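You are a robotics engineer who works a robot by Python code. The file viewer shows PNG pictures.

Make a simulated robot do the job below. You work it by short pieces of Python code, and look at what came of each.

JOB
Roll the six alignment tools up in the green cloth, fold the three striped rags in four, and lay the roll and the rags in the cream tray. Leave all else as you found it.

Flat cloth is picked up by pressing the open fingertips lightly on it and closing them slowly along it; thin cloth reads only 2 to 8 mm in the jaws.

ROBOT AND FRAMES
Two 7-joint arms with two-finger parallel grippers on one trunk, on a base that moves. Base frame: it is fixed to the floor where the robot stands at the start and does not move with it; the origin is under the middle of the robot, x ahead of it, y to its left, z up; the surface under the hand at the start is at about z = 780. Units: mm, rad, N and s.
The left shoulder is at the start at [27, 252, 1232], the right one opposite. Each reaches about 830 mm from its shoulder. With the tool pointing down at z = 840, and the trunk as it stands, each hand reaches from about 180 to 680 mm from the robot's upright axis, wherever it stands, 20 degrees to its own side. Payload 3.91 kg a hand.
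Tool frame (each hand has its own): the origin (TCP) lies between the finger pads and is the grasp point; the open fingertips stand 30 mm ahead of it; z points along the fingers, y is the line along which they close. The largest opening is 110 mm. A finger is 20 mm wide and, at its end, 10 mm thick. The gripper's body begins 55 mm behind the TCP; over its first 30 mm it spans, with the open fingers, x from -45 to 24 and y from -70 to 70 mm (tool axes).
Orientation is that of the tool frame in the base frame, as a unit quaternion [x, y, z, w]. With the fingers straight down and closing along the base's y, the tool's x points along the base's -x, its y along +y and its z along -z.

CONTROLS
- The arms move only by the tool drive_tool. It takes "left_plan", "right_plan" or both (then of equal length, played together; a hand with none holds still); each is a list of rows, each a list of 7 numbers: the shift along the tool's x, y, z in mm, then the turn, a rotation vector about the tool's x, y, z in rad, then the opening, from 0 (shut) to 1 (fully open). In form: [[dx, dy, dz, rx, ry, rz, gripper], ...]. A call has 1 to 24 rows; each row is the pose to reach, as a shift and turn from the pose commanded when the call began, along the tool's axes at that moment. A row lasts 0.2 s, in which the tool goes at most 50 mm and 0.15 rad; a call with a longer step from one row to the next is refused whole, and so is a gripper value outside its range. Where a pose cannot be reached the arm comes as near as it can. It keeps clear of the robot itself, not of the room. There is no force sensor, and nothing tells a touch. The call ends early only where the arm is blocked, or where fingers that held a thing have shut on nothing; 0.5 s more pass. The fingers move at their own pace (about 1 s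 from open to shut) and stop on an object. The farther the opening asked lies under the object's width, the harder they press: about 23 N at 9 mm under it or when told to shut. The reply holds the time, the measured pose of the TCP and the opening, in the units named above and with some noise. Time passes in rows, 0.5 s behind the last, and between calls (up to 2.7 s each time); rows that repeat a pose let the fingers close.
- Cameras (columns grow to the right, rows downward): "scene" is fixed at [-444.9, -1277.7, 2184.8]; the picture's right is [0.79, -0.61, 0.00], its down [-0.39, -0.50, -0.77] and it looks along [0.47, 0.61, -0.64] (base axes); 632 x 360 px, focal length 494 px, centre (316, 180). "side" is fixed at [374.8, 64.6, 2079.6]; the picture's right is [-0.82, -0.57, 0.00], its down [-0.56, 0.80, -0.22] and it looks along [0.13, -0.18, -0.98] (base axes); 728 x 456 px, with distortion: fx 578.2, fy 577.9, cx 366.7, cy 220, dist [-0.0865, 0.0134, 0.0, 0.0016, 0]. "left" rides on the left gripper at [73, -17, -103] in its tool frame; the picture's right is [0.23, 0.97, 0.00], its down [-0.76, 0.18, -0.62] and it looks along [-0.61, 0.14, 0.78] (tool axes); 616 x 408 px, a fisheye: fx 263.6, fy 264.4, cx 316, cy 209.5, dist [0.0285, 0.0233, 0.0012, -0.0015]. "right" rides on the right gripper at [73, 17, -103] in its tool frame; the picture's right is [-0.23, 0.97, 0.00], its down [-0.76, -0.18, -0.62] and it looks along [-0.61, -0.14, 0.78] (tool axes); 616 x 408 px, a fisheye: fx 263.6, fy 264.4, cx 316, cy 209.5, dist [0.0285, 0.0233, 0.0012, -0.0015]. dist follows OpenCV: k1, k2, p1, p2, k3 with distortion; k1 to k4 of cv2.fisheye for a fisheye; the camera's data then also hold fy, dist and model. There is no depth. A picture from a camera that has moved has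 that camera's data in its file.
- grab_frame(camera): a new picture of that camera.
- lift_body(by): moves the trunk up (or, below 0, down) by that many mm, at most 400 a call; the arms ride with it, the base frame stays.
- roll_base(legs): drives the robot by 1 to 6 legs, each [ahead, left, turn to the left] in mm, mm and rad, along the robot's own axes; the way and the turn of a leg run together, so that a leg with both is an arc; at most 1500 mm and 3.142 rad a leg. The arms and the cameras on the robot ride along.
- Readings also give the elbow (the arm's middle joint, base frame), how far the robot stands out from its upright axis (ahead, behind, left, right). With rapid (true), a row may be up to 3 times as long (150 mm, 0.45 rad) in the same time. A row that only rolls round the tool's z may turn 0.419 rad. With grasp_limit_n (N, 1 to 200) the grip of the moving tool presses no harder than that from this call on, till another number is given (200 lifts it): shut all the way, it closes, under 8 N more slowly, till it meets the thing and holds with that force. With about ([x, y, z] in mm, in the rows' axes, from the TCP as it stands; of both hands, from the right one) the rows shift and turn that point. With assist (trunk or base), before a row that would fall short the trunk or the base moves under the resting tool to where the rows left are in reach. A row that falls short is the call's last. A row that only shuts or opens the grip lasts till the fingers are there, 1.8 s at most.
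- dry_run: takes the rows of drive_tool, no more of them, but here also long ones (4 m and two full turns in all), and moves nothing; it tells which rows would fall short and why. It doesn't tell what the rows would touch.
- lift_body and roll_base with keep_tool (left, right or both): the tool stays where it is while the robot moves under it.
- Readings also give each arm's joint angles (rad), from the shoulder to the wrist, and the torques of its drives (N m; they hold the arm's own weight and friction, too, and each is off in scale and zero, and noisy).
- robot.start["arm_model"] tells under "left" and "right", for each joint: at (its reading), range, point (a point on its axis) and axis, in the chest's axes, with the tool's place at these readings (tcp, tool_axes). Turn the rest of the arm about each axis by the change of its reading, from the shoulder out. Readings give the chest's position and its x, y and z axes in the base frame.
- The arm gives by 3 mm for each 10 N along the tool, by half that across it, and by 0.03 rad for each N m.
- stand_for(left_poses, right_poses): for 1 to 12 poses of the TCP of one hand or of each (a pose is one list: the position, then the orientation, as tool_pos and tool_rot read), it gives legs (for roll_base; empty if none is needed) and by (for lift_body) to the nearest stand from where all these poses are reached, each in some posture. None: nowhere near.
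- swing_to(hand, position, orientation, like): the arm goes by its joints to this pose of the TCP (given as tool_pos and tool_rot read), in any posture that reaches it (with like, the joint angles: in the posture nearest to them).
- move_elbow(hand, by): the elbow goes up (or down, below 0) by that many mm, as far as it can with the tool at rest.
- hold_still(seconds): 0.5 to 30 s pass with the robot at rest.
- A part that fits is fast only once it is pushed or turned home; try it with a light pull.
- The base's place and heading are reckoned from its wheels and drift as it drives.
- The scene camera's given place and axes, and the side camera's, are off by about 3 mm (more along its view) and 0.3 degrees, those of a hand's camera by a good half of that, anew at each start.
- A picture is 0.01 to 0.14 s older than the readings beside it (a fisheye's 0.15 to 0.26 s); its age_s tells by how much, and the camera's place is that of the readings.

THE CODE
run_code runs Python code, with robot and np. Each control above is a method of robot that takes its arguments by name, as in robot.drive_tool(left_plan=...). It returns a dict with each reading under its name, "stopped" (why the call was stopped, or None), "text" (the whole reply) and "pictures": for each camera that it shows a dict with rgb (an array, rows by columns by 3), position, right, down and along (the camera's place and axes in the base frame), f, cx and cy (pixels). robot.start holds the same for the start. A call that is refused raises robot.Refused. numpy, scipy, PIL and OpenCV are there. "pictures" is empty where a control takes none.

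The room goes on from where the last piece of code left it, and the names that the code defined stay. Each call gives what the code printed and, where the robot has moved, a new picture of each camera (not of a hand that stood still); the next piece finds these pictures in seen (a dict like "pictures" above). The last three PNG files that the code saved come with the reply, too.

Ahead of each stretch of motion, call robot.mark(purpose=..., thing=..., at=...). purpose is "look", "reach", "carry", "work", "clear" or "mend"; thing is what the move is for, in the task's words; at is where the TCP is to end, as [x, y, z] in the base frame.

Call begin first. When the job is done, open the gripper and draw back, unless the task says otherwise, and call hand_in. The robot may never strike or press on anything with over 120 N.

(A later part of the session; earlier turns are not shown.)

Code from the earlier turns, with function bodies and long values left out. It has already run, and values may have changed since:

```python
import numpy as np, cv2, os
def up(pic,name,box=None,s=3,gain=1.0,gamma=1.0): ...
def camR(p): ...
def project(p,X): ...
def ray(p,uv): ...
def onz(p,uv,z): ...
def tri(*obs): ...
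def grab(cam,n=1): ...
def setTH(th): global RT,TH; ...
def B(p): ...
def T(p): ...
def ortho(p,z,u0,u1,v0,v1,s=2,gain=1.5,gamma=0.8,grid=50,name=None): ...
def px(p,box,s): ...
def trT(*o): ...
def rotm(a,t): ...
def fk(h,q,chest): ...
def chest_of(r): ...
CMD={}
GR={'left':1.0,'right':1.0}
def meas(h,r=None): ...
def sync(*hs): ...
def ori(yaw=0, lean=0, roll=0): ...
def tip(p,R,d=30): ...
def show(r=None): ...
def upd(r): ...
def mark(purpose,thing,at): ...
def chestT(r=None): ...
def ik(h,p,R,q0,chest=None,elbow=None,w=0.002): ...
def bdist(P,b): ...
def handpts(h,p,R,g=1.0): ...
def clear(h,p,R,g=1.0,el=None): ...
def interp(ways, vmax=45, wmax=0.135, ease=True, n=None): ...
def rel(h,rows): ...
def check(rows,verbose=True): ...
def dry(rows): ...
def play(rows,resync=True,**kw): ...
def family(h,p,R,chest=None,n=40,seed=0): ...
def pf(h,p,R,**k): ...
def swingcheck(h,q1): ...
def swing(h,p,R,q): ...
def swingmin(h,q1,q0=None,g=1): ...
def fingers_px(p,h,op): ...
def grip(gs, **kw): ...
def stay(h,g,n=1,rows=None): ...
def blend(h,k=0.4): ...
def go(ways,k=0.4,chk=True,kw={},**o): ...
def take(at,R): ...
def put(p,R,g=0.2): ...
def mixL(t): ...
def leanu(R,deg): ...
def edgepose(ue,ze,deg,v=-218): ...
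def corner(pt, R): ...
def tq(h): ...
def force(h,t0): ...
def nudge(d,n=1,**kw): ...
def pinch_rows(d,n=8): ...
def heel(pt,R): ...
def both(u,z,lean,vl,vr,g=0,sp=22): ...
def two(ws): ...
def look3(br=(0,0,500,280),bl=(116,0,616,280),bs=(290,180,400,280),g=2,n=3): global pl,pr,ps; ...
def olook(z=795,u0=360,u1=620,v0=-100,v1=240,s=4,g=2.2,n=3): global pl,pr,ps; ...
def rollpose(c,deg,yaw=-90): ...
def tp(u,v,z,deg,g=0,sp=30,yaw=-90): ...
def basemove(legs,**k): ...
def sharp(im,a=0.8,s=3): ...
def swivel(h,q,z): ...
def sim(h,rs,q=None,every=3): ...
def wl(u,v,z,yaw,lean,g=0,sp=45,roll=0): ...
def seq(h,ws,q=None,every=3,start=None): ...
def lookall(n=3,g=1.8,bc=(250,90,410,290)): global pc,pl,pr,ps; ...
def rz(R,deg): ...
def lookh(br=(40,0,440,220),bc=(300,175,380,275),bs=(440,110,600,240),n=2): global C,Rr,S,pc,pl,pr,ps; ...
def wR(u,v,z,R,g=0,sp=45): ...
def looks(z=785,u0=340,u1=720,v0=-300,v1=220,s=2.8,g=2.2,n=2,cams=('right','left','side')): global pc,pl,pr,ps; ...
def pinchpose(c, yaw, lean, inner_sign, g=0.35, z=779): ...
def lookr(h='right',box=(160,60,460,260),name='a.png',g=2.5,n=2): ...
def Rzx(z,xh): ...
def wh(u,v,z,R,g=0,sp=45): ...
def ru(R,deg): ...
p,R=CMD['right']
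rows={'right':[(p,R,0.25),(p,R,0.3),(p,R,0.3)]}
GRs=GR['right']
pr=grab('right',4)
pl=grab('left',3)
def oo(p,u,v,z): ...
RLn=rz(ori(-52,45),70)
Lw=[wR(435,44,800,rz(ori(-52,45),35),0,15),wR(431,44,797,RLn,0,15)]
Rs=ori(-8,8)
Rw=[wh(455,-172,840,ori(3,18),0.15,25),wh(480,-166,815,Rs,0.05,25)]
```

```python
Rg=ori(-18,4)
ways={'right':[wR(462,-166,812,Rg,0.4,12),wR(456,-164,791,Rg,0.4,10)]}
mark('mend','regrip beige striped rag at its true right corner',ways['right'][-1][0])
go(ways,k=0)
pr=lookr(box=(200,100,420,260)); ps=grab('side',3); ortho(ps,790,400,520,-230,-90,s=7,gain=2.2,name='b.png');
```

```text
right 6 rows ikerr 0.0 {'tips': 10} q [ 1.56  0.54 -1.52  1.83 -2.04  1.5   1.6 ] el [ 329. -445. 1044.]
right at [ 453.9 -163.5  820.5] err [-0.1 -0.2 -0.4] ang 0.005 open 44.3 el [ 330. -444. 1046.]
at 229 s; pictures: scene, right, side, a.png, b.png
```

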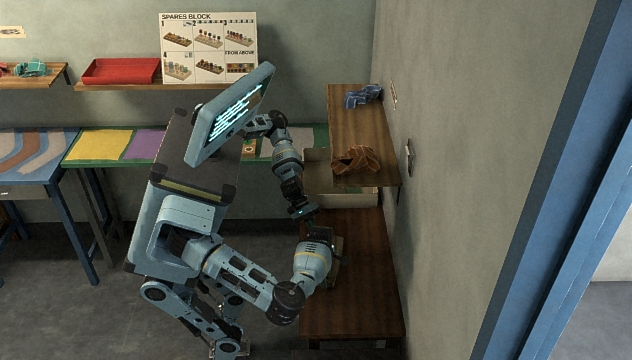

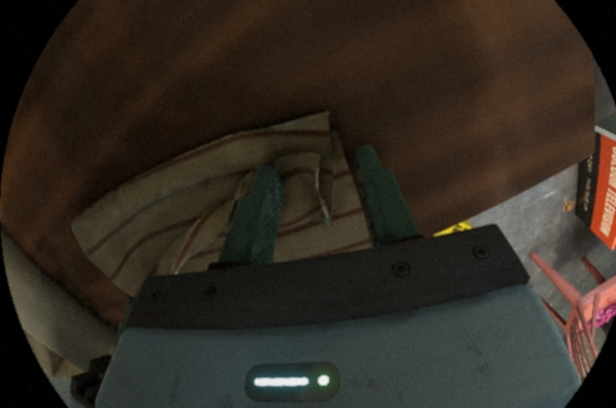

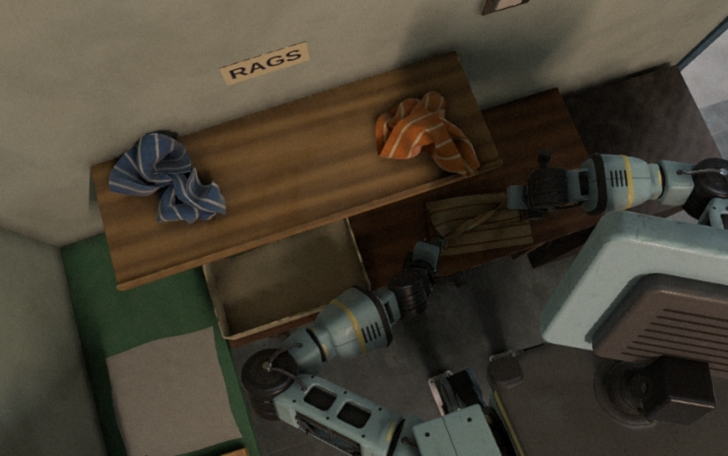

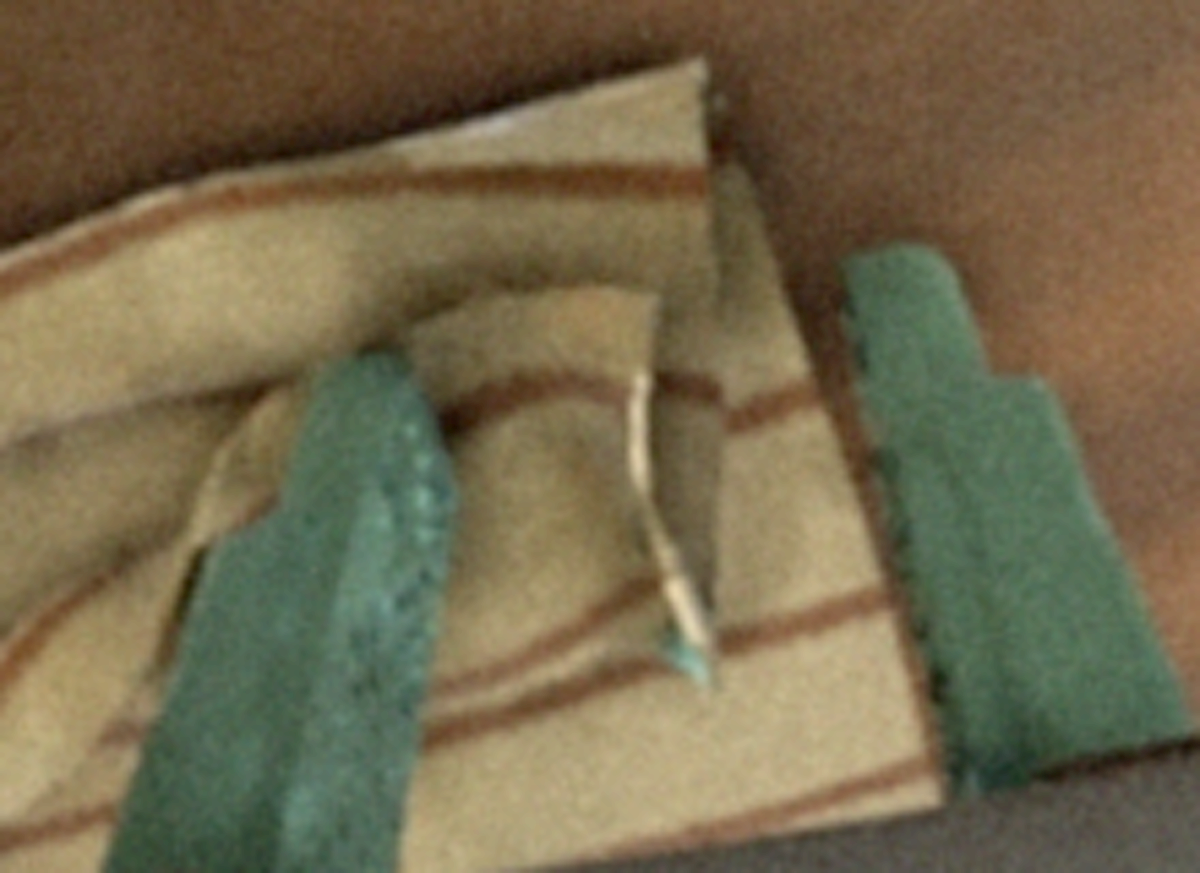

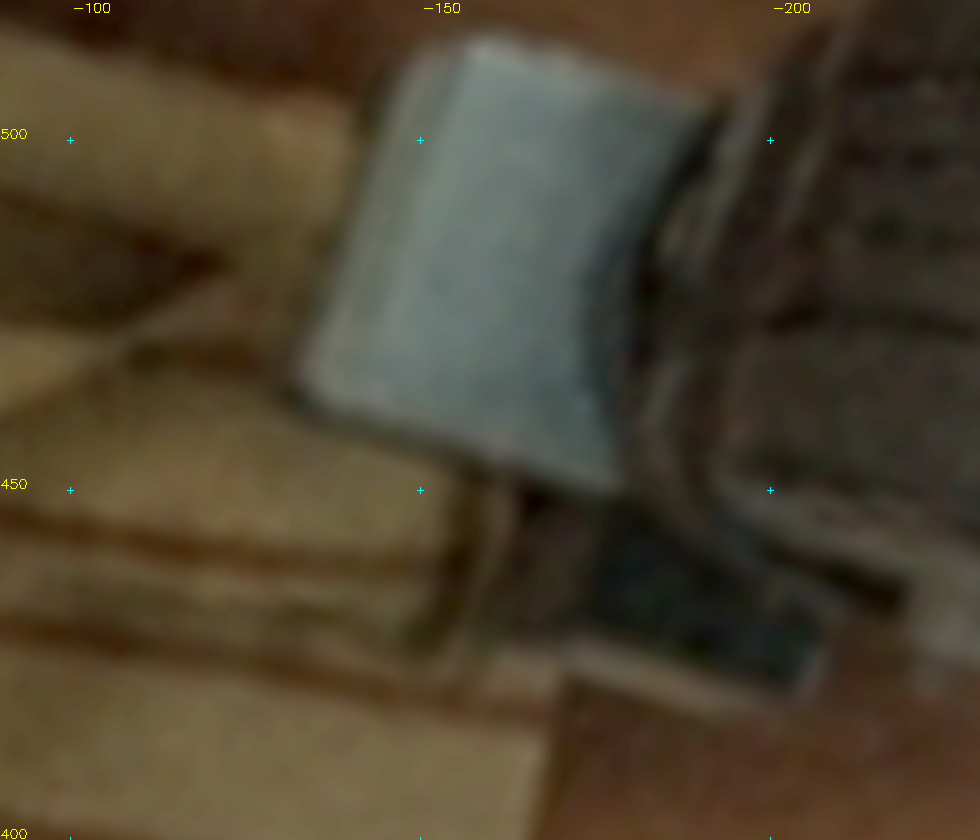

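```python
mark('mend','pinch true corner of beige striped rag',CMD['right'][0]+[3,5,0])
play(pinch_rows({'right':[3,5,0]},5),resync=False)
Lw=[wR(455,44,822,rz(ori(-50,42),50),0,15)]
Rw=[wR(480,-165,822,ori(-12,8),0,15)]
go({'left':Lw,'right':Rw})
pr=lookr(box=(60,60,460,290)); ps=grab('side',3); ortho(ps,790,340,600,-230,110,s=3.5,gain=2.2,name='b.png');
```

```text
right at [ 457.  -158.   820.9] err [ 0.   0.3 -0. ] ang 0.005 open 2.4 el [ 332. -440. 1046.]
left 4 rows ikerr 0.0 {'table': 24, 'tips': 12} q [ 1.53  0.87 -1.67  2.15 -2.53  0.75 -0.16] el [ 268.  442. 1061.]
right 4 rows ikerr 0.0 {'tips': 15} q [ 1.63  0.54 -1.52  1.83 -2.04  1.51  1.5 ] el [ 337. -445. 1065.]
left at [441.5  59.1 844.4] err [-0.6 -0.3  0.1] ang 0.004 open 2.5 el [ 267.  442. 1057.]
right at [ 476.  -164.5  851.1] err [ 0.1 -0.3 -0.6] ang 0.003 open 2.4 el [ 336. -445. 1064.]
at 232 s; pictures: scene, right, left, side, a.png, b.png
```

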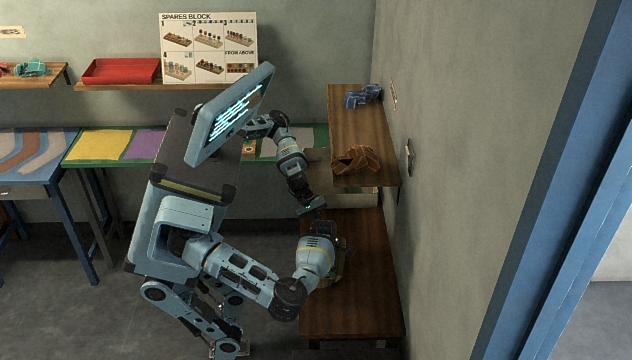

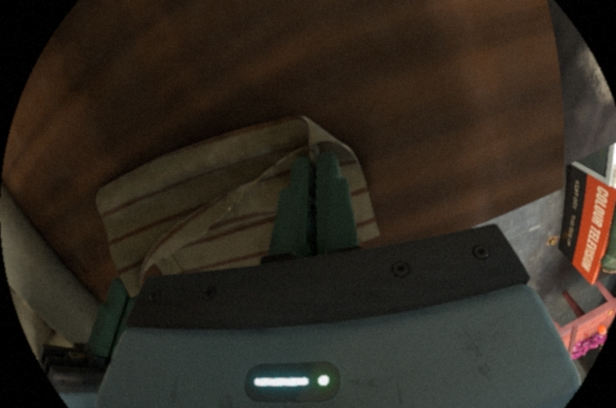

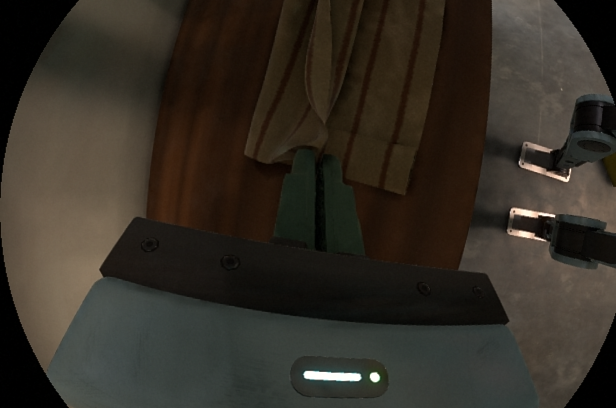

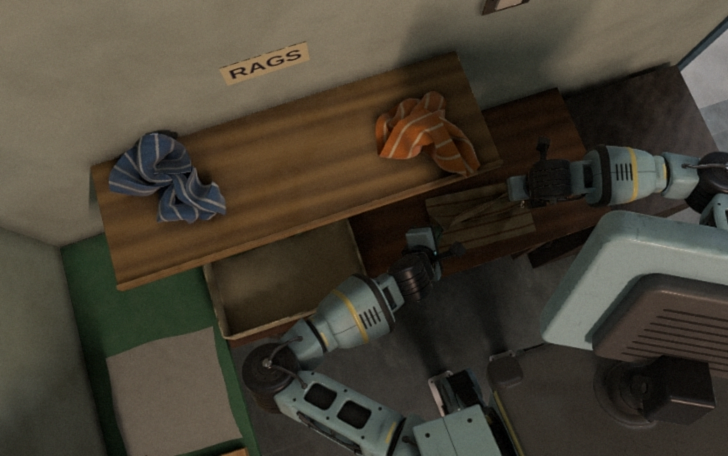

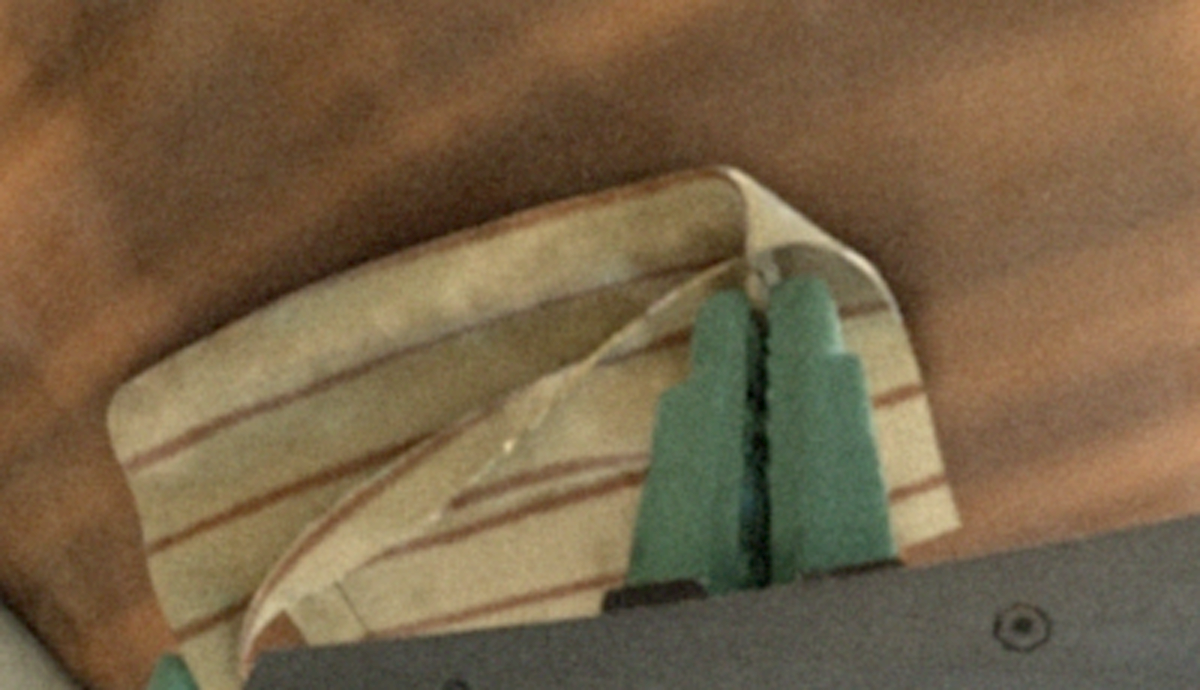

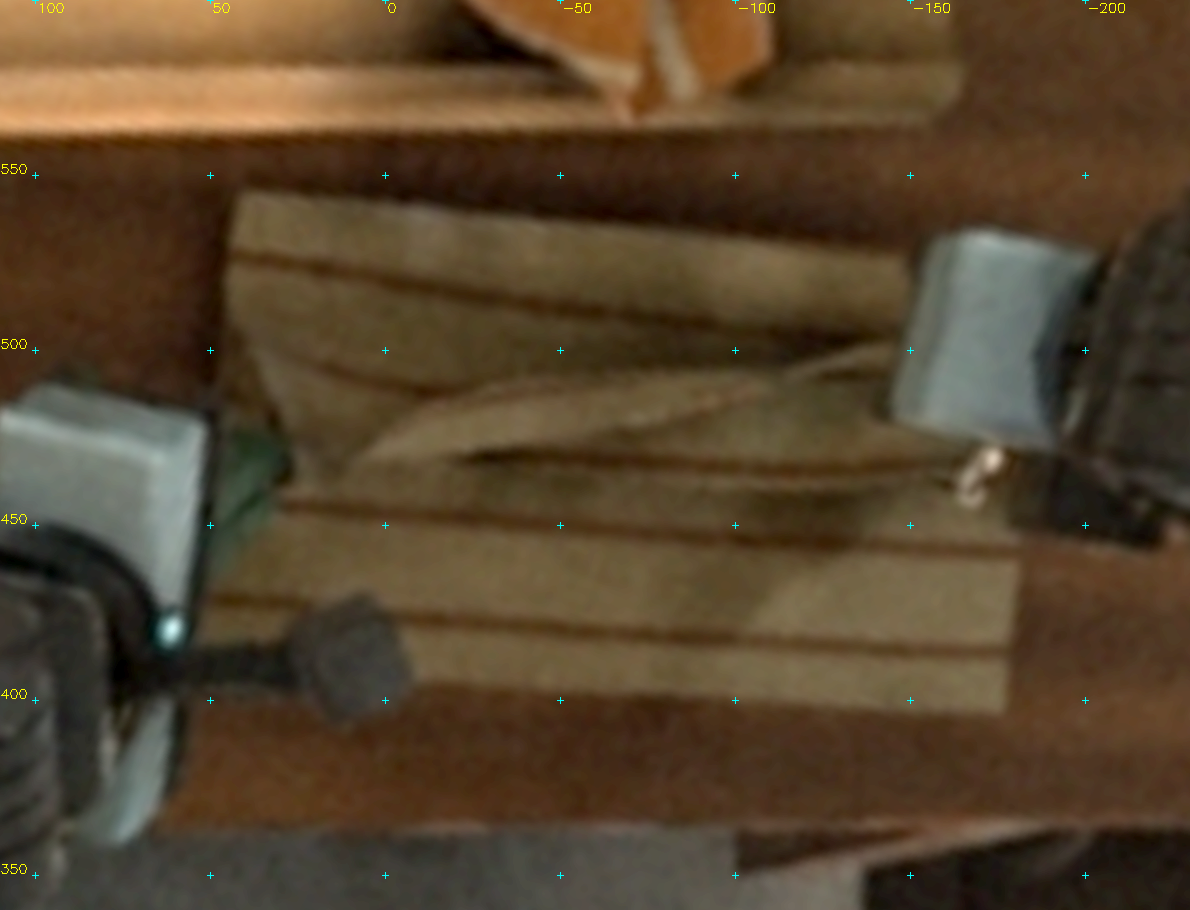

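```python
Lw=[wR(510,36,838,rz(ori(-47,40),25),0,25),wR(578,26,800,ori(-45,36),0,25)]
Rw=[wR(515,-171,825,ori(-6,12),0,25),wR(548,-178,797,ori(0,15),0,25)]
mark('mend','lay beige striped rag open again',Lw[-1][0])
rows=interp({'left':Lw,'right':Rw})
for h in rows:
    p,R,_=rows[h][-1]; rows[h]+=[(p,R,0.25),(p,R,0.3),(p,R,0.3)]
check(rows); play(rows,resync=False)
Lw=[wR(570,32,835,ori(-40,33),0.3,20),wR(445,40,855,ori(-12,18),0.3,35)]
Rw=[wR(543,-180,832,ori(0,15),0.3,20),wR(430,-178,850,ori(-3,14),0.32,35)]
mark('reach','beige striped rag, near corners',Rw[-1][0])
go({'left':Lw,'right':Rw})
looks(z=782,u0=330,u1=640,v0=-240,v1=140,s=3.3,cams=('right','left','side'))
```

```text
left 12 rows ikerr 0.0 {'table': 56, 'tips': 14} q [ 1.47  0.6  -1.43  1.65 -2.22  0.85  0.36] el [ 313.  368. 1027.]
right 12 rows ikerr 0.0 {'tips': 14} q [ 1.63  0.53 -1.56  1.65 -2.14  1.32  1.18] el [ 338. -441. 1063.]
left at [565.7  38.7 824.6] err [0.2 0.3 0.3] ang 0.001 open 33.5 el [ 314.  369. 1029.]
right at [ 540.2 -177.9  825.8] err [ 0.   0.1 -0.2] ang 0.004 open 33.3 el [ 339. -440. 1061.]
left 8 rows ikerr 0.0 {'shelf': 27, 'lip': 27, 'tips': 25} q [ 1.53  0.56 -1.41  2.1  -2.25  1.59  1.26] el [ 326.  357. 1040.]
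right 8 rows ikerr 0.0 {'tips': 25} q [ 1.64  0.66 -1.54  2.14 -2.14  1.56  1.53] el [ 320. -479. 1074.]
left at [436.  42. 883.] err [ 0.1  0.1 -0.5] ang 0.006 open 33.5 el [ 325.  358. 1038.]
right at [ 422.8 -178.4  879.1] err [ 0.1 -0.8 -0. ] ang 0.003 open 33.3 el [ 321. -479. 1078.]
at 237 s; pictures: scene, right, left, side, a.png, b.png, c.png
```

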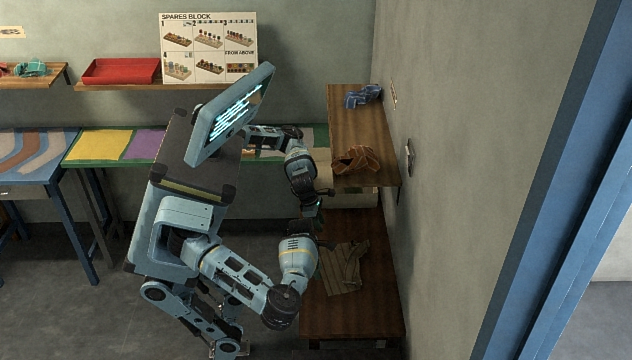

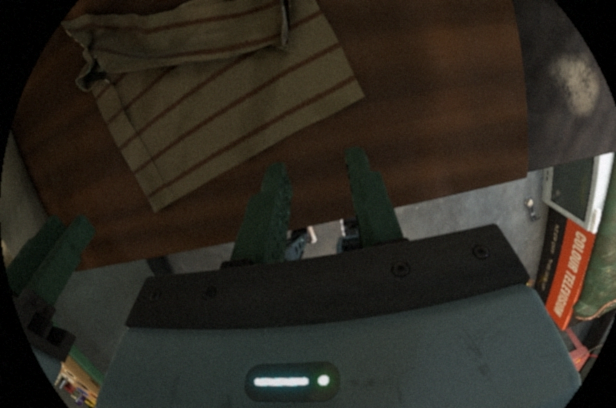

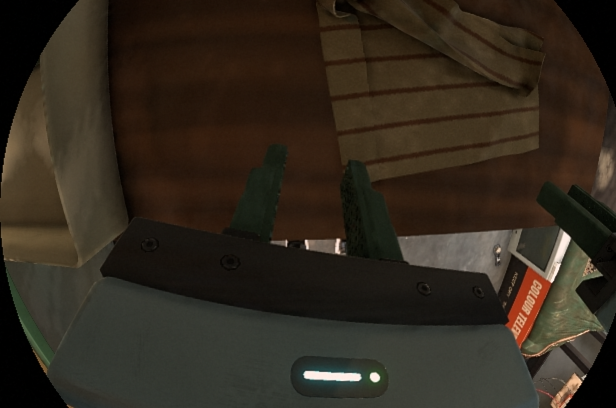

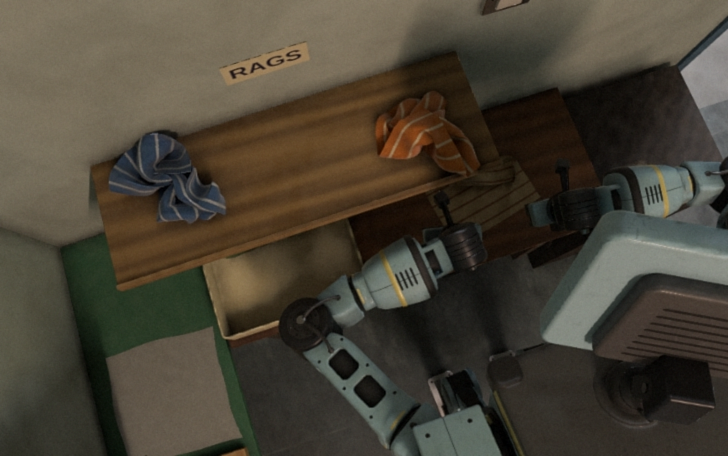

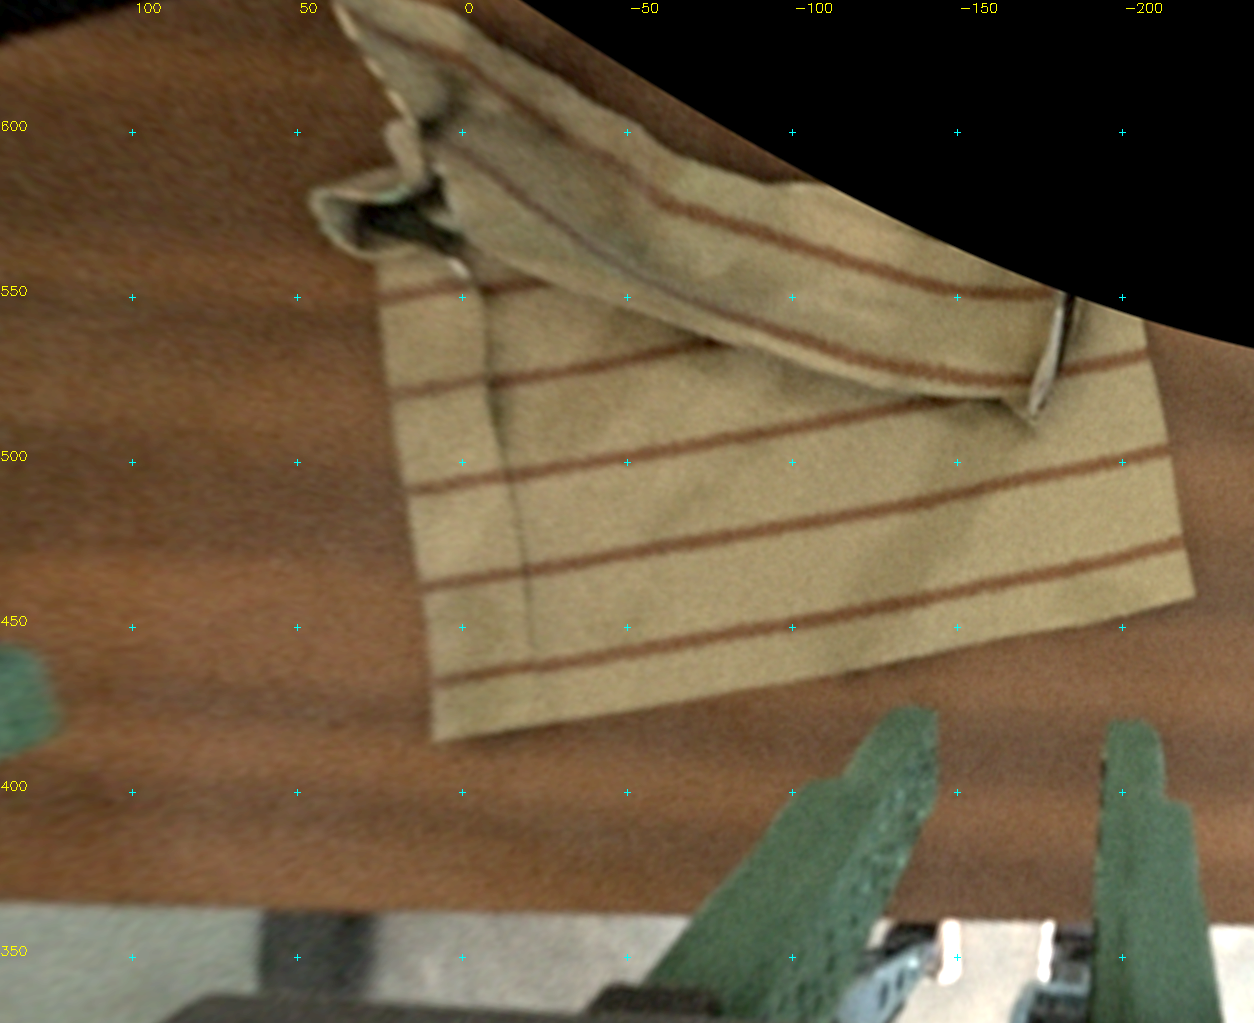

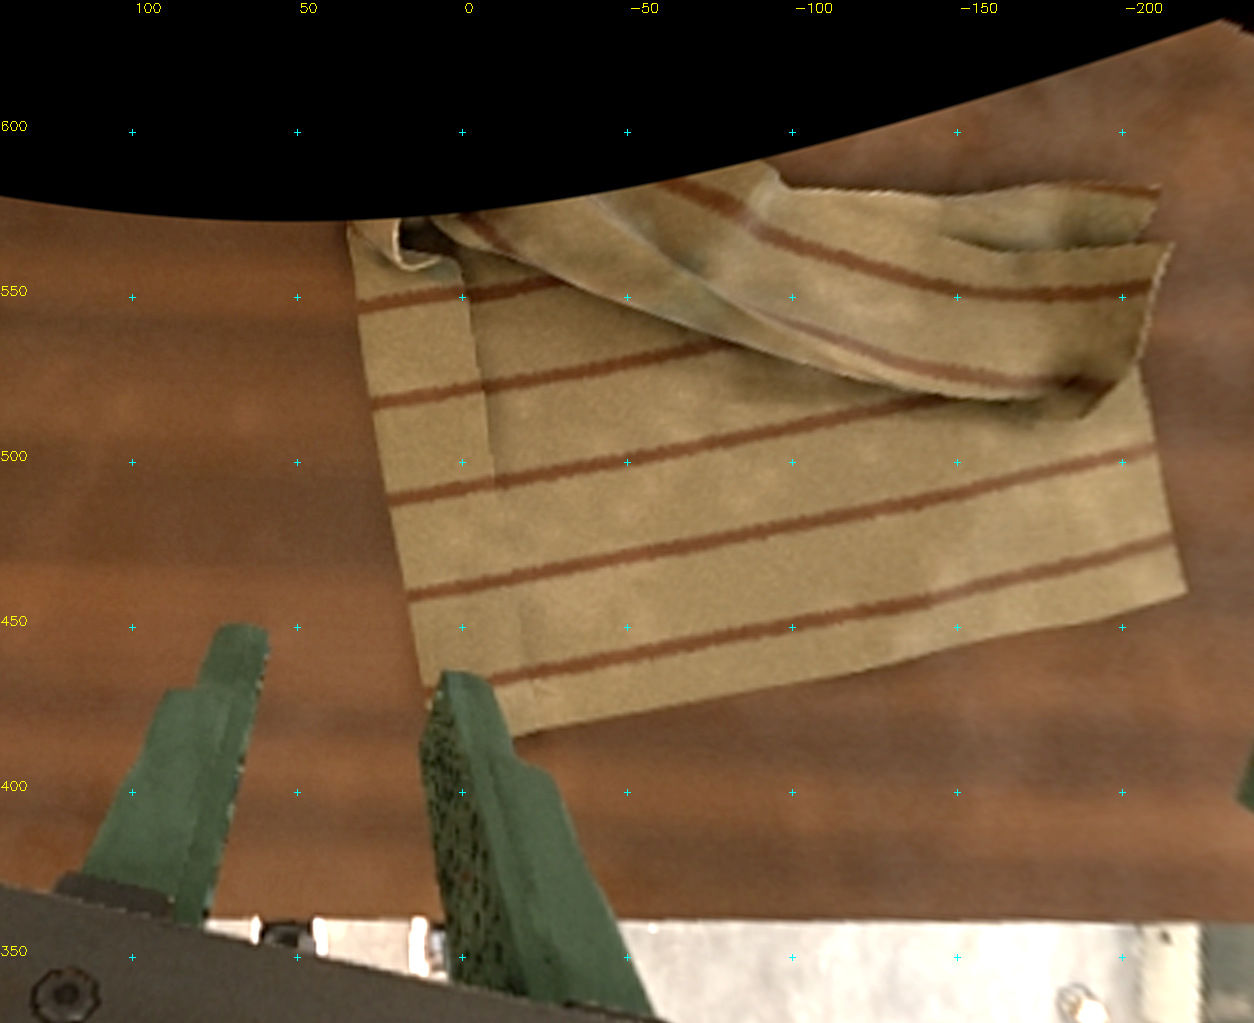

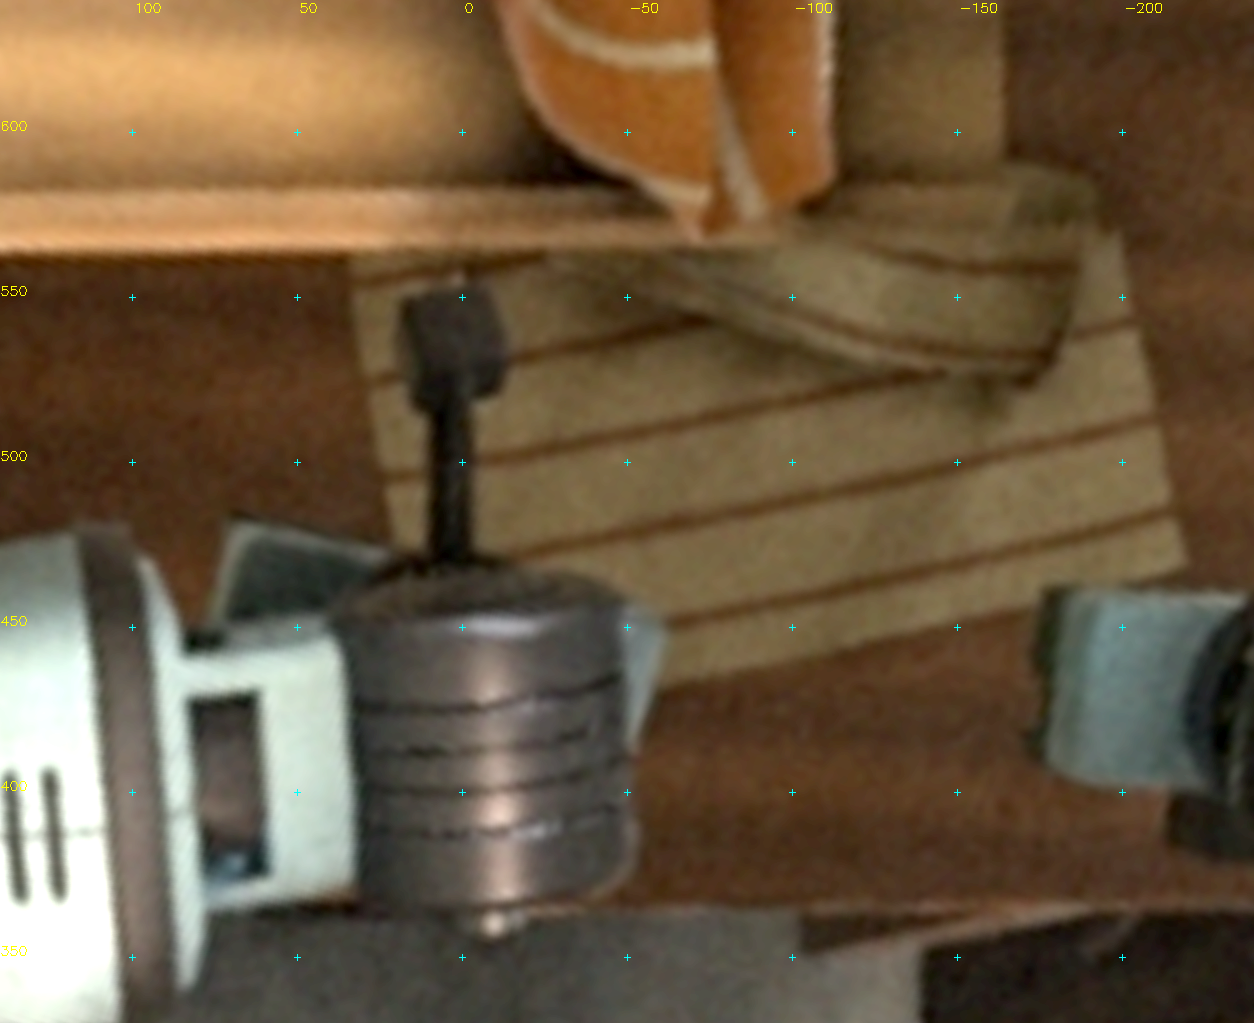

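```python
p,R,dR=pinchpose((462.5,-196.2),10,8,-1,g=0.32,z=779.5)
RLs=ori(10,0)
Rw=[(p+[-4,2,22],R,0.32,30),(p,R,0.32,9)]
Lw=[wR(430,-10,802,RLs,0,30),wR(430,-12,778.5,RLs,0,9)]
mark('reach','beige striped rag, near corners',p)
go({'left':Lw,'right':Rw},k=0)
pr=lookr(box=(180,80,440,260)); pl=lookr('left',box=(180,80,440,260),name='b.png')
```

```text
left 8 rows ikerr 0.0 {'shelf': 46, 'lip': 46, 'tips': -2} q [ 1.4   0.32 -1.38  1.72 -2.12  1.64  1.51] el [332. 281. 993.]
right 8 rows ikerr 0.0 {'tips': -1} q [ 1.61  0.69 -1.61  1.86 -2.06  1.32  1.05] el [ 310. -488. 1064.]
left at [430.  -12.2 810.6] err [-0.  -0.2  2.1] ang 0.002 open 0.0 el [332. 279. 993.]
right at [ 469.8 -212.2  813.6] err [-0.4  0.5  3.1] ang 0.006 open 33.2 el [ 309. -488. 1064.]
at 240 s; pictures: scene, right, left, side, a.png, b.png
```

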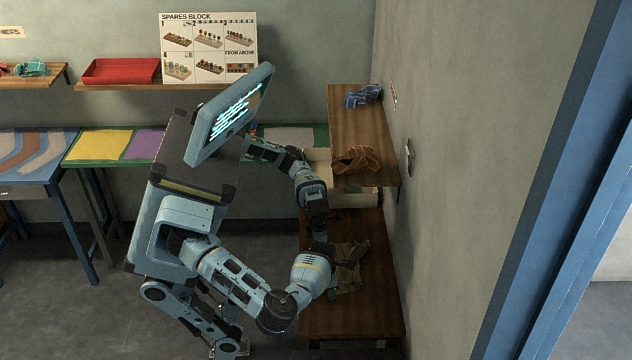

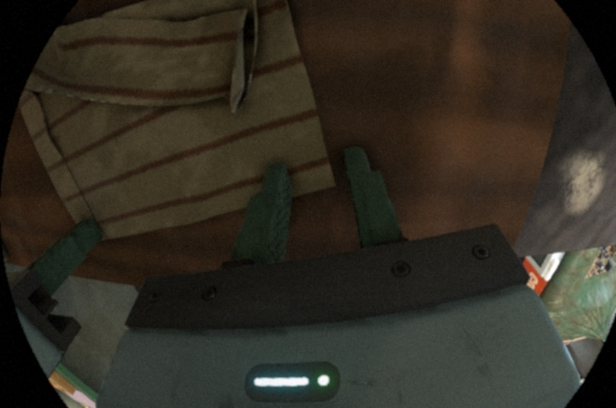

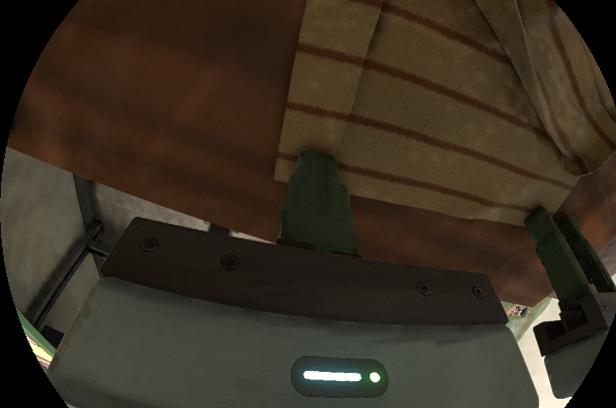

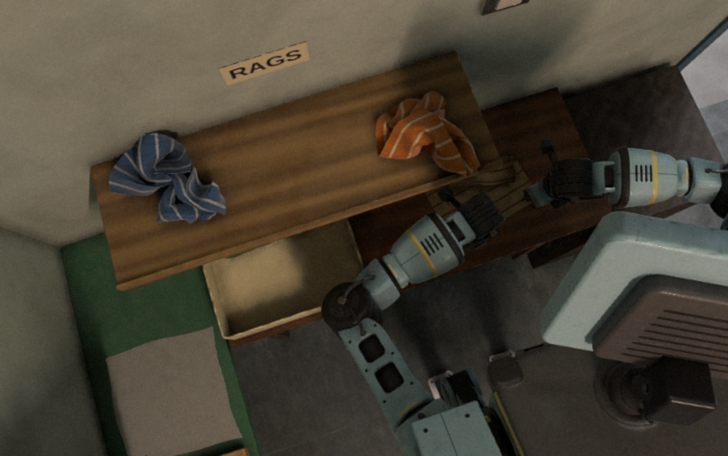

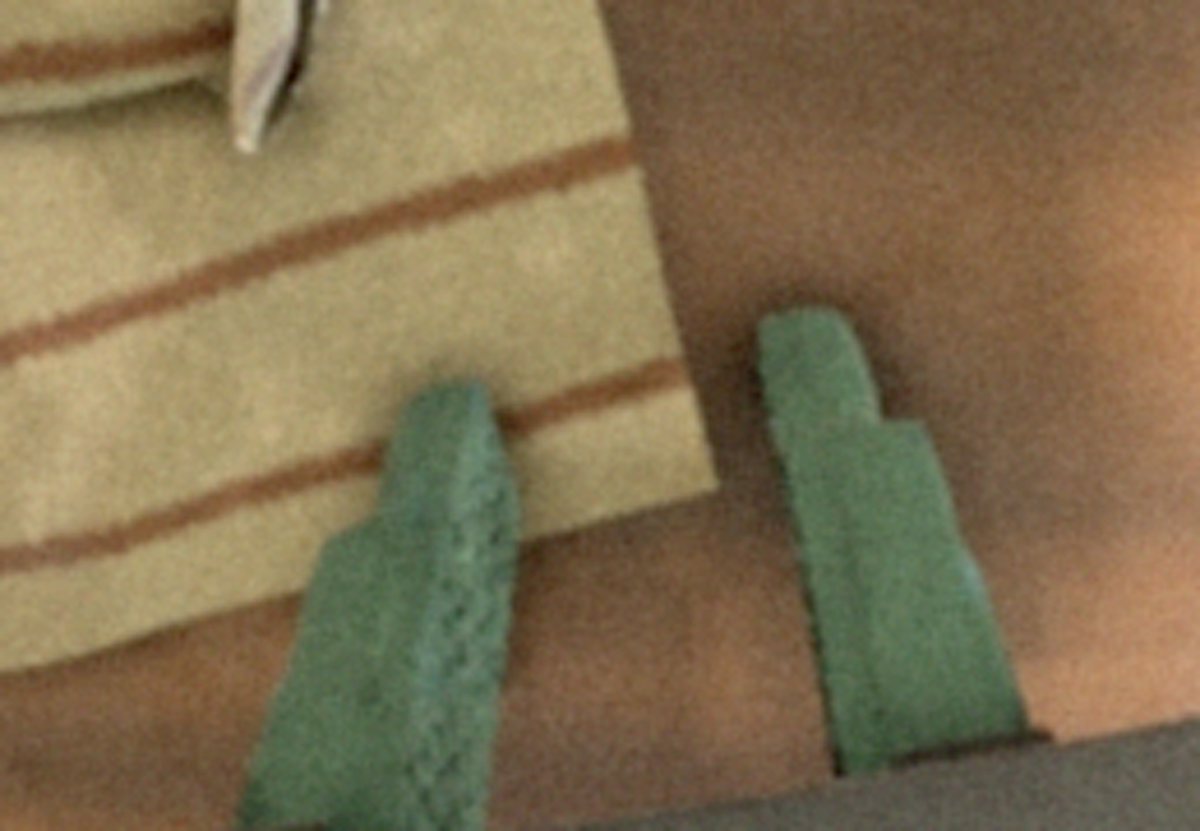

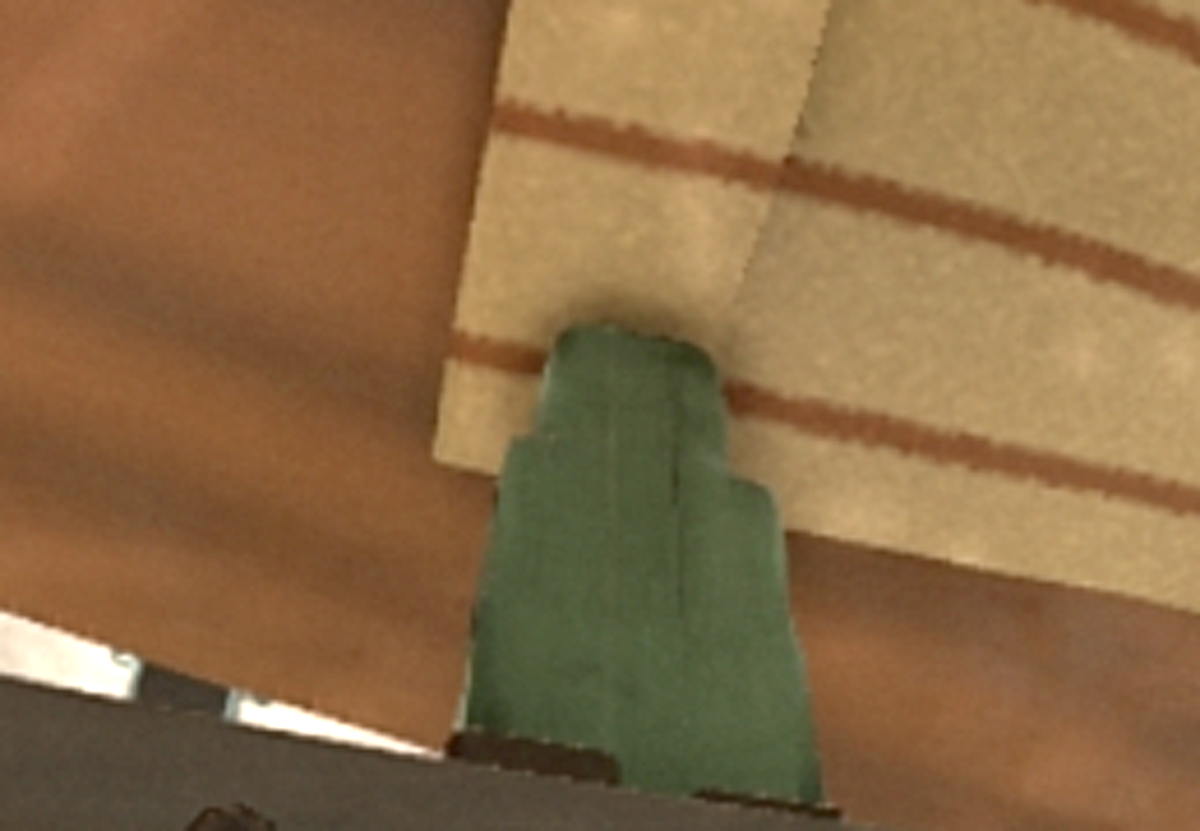

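```python
e1=np.array([0.985,0.175,0]); e2=np.array([-0.185,0.983,0])
p0=CMD['left'][0]+[0,0,0.8]
rows={'left':[(p0+e2*d,RLs,0) for d in (4,12,22,32,42,52,62,72)]+[(p0+e2*78+[0,0,8],RLs,0),(p0+e2*78+[0,0,22],RLs,0.15)]}
mark('mend','stroke open turned-in edge of beige striped rag',rows['left'][-1][0])
play(rows,resync=False)
looks(z=781,u0=350,u1=600,v0=-240,v1=120,s=3.5,cams=('right','left','side'))
```

```text
left at [415.1  64.9 831.4] err [-0.5  0.3  0.1] ang 0.001 open 15.9 el [ 310.  355. 1010.]
at 242 s; pictures: scene, left, side, a.png, b.png, c.png
```

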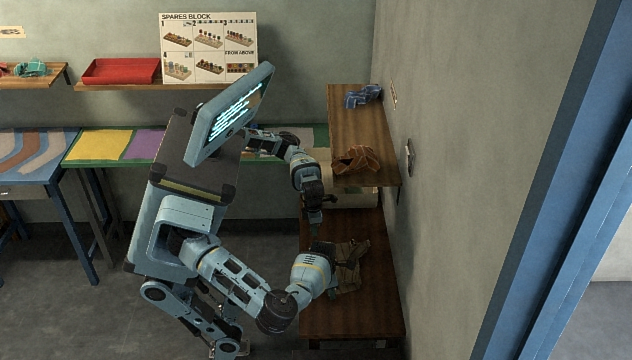

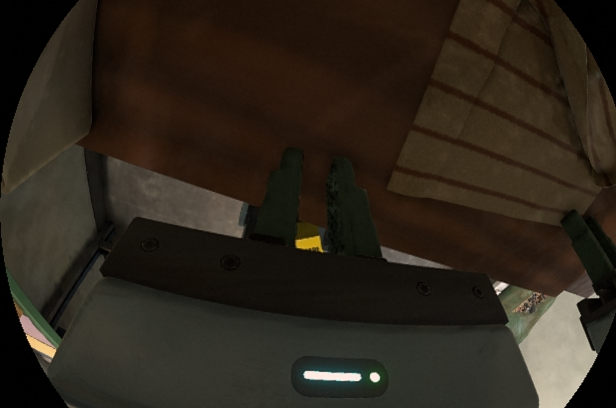

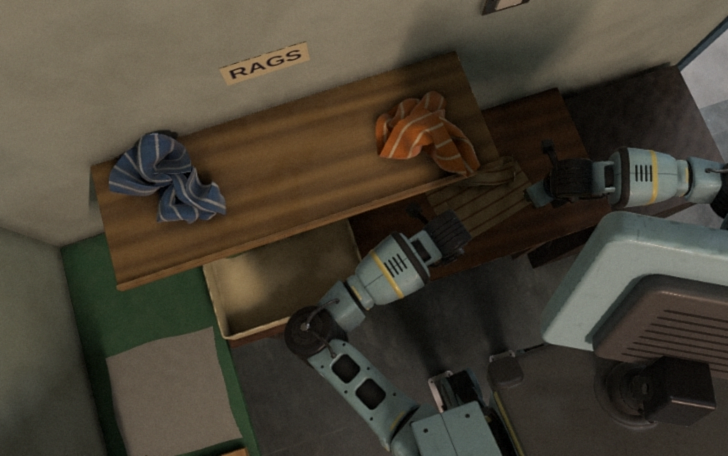

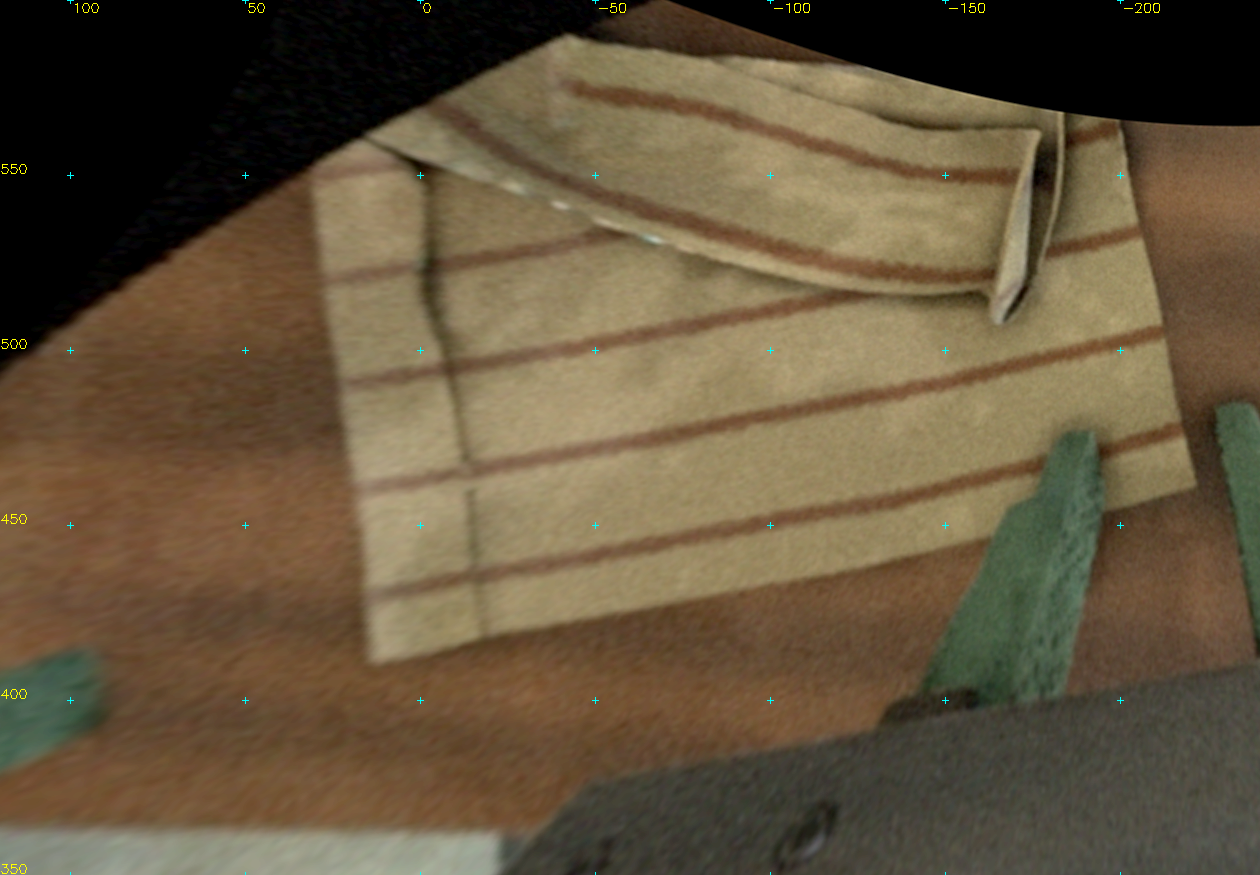

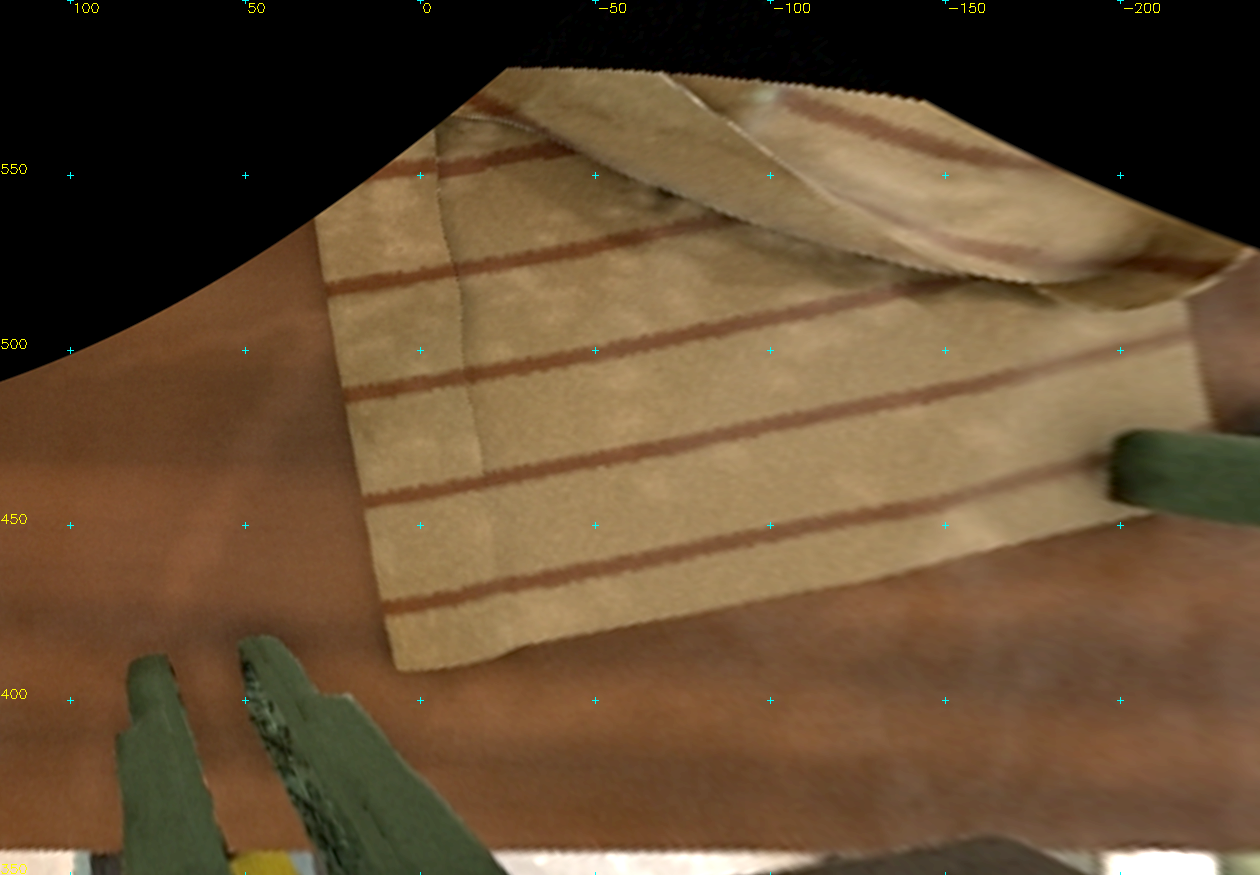

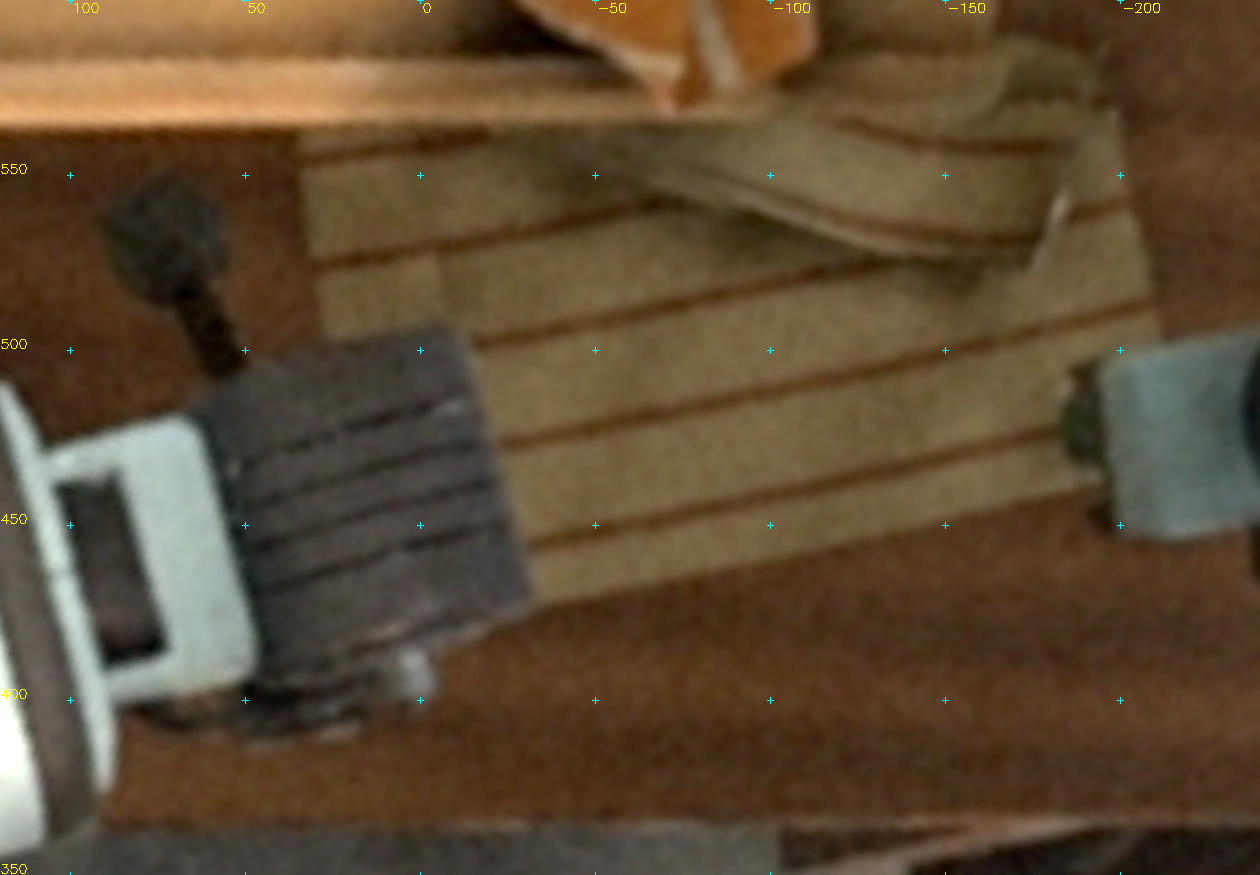

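```python
RLs=ori(10,3); g=0.355
Lw=[wR(424,10,800,RLs,g,25),wR(427.5,-8.7,789,RLs,g,15),wR(427.5,-8.7,778.3,RLs,g,8)]
mark('mend','pinch true left corner of beige striped rag',Lw[-1][0])
go({'left':Lw},k=0)
pl=lookr('left',box=(180,80,440,260),name='a.png')
def pinch2(d,n=7,lag=0.6):
    out={}
    for h,v in d.items():
        out[h]=[(CMD[h][0]+np.array(v,float)*np.clip((i+1-lag)/n,0,1),CMD[h][1],GR[h]*max(0,1-(i+1)/n)) for i in range(n+2)]
    return out
play(pinch2({'left':e2*19.5}),resync=False)
pl=lookr('left',box=(180,80,440,260),name='b.png'); pr=lookr(box=(0,120,200,280),name='c.png')
```

```text
left 7 rows ikerr 0.0 {'tips': -2} q [ 1.4   0.33 -1.4   1.76 -2.17  1.63  1.54] el [330. 286. 994.]
left at [425.9  -9.2 810. ] err [-0.1 -0.2  1.7] ang 0.003 open 39.0 el [330. 286. 993.]
left at [422.5   8.1 809.9] err [ 0.1 -2.1  1.6] ang 0.009 open 11.8 el [325. 303. 994.]
at 245 s; pictures: scene, left, side, a.png, b.png, c.png
```

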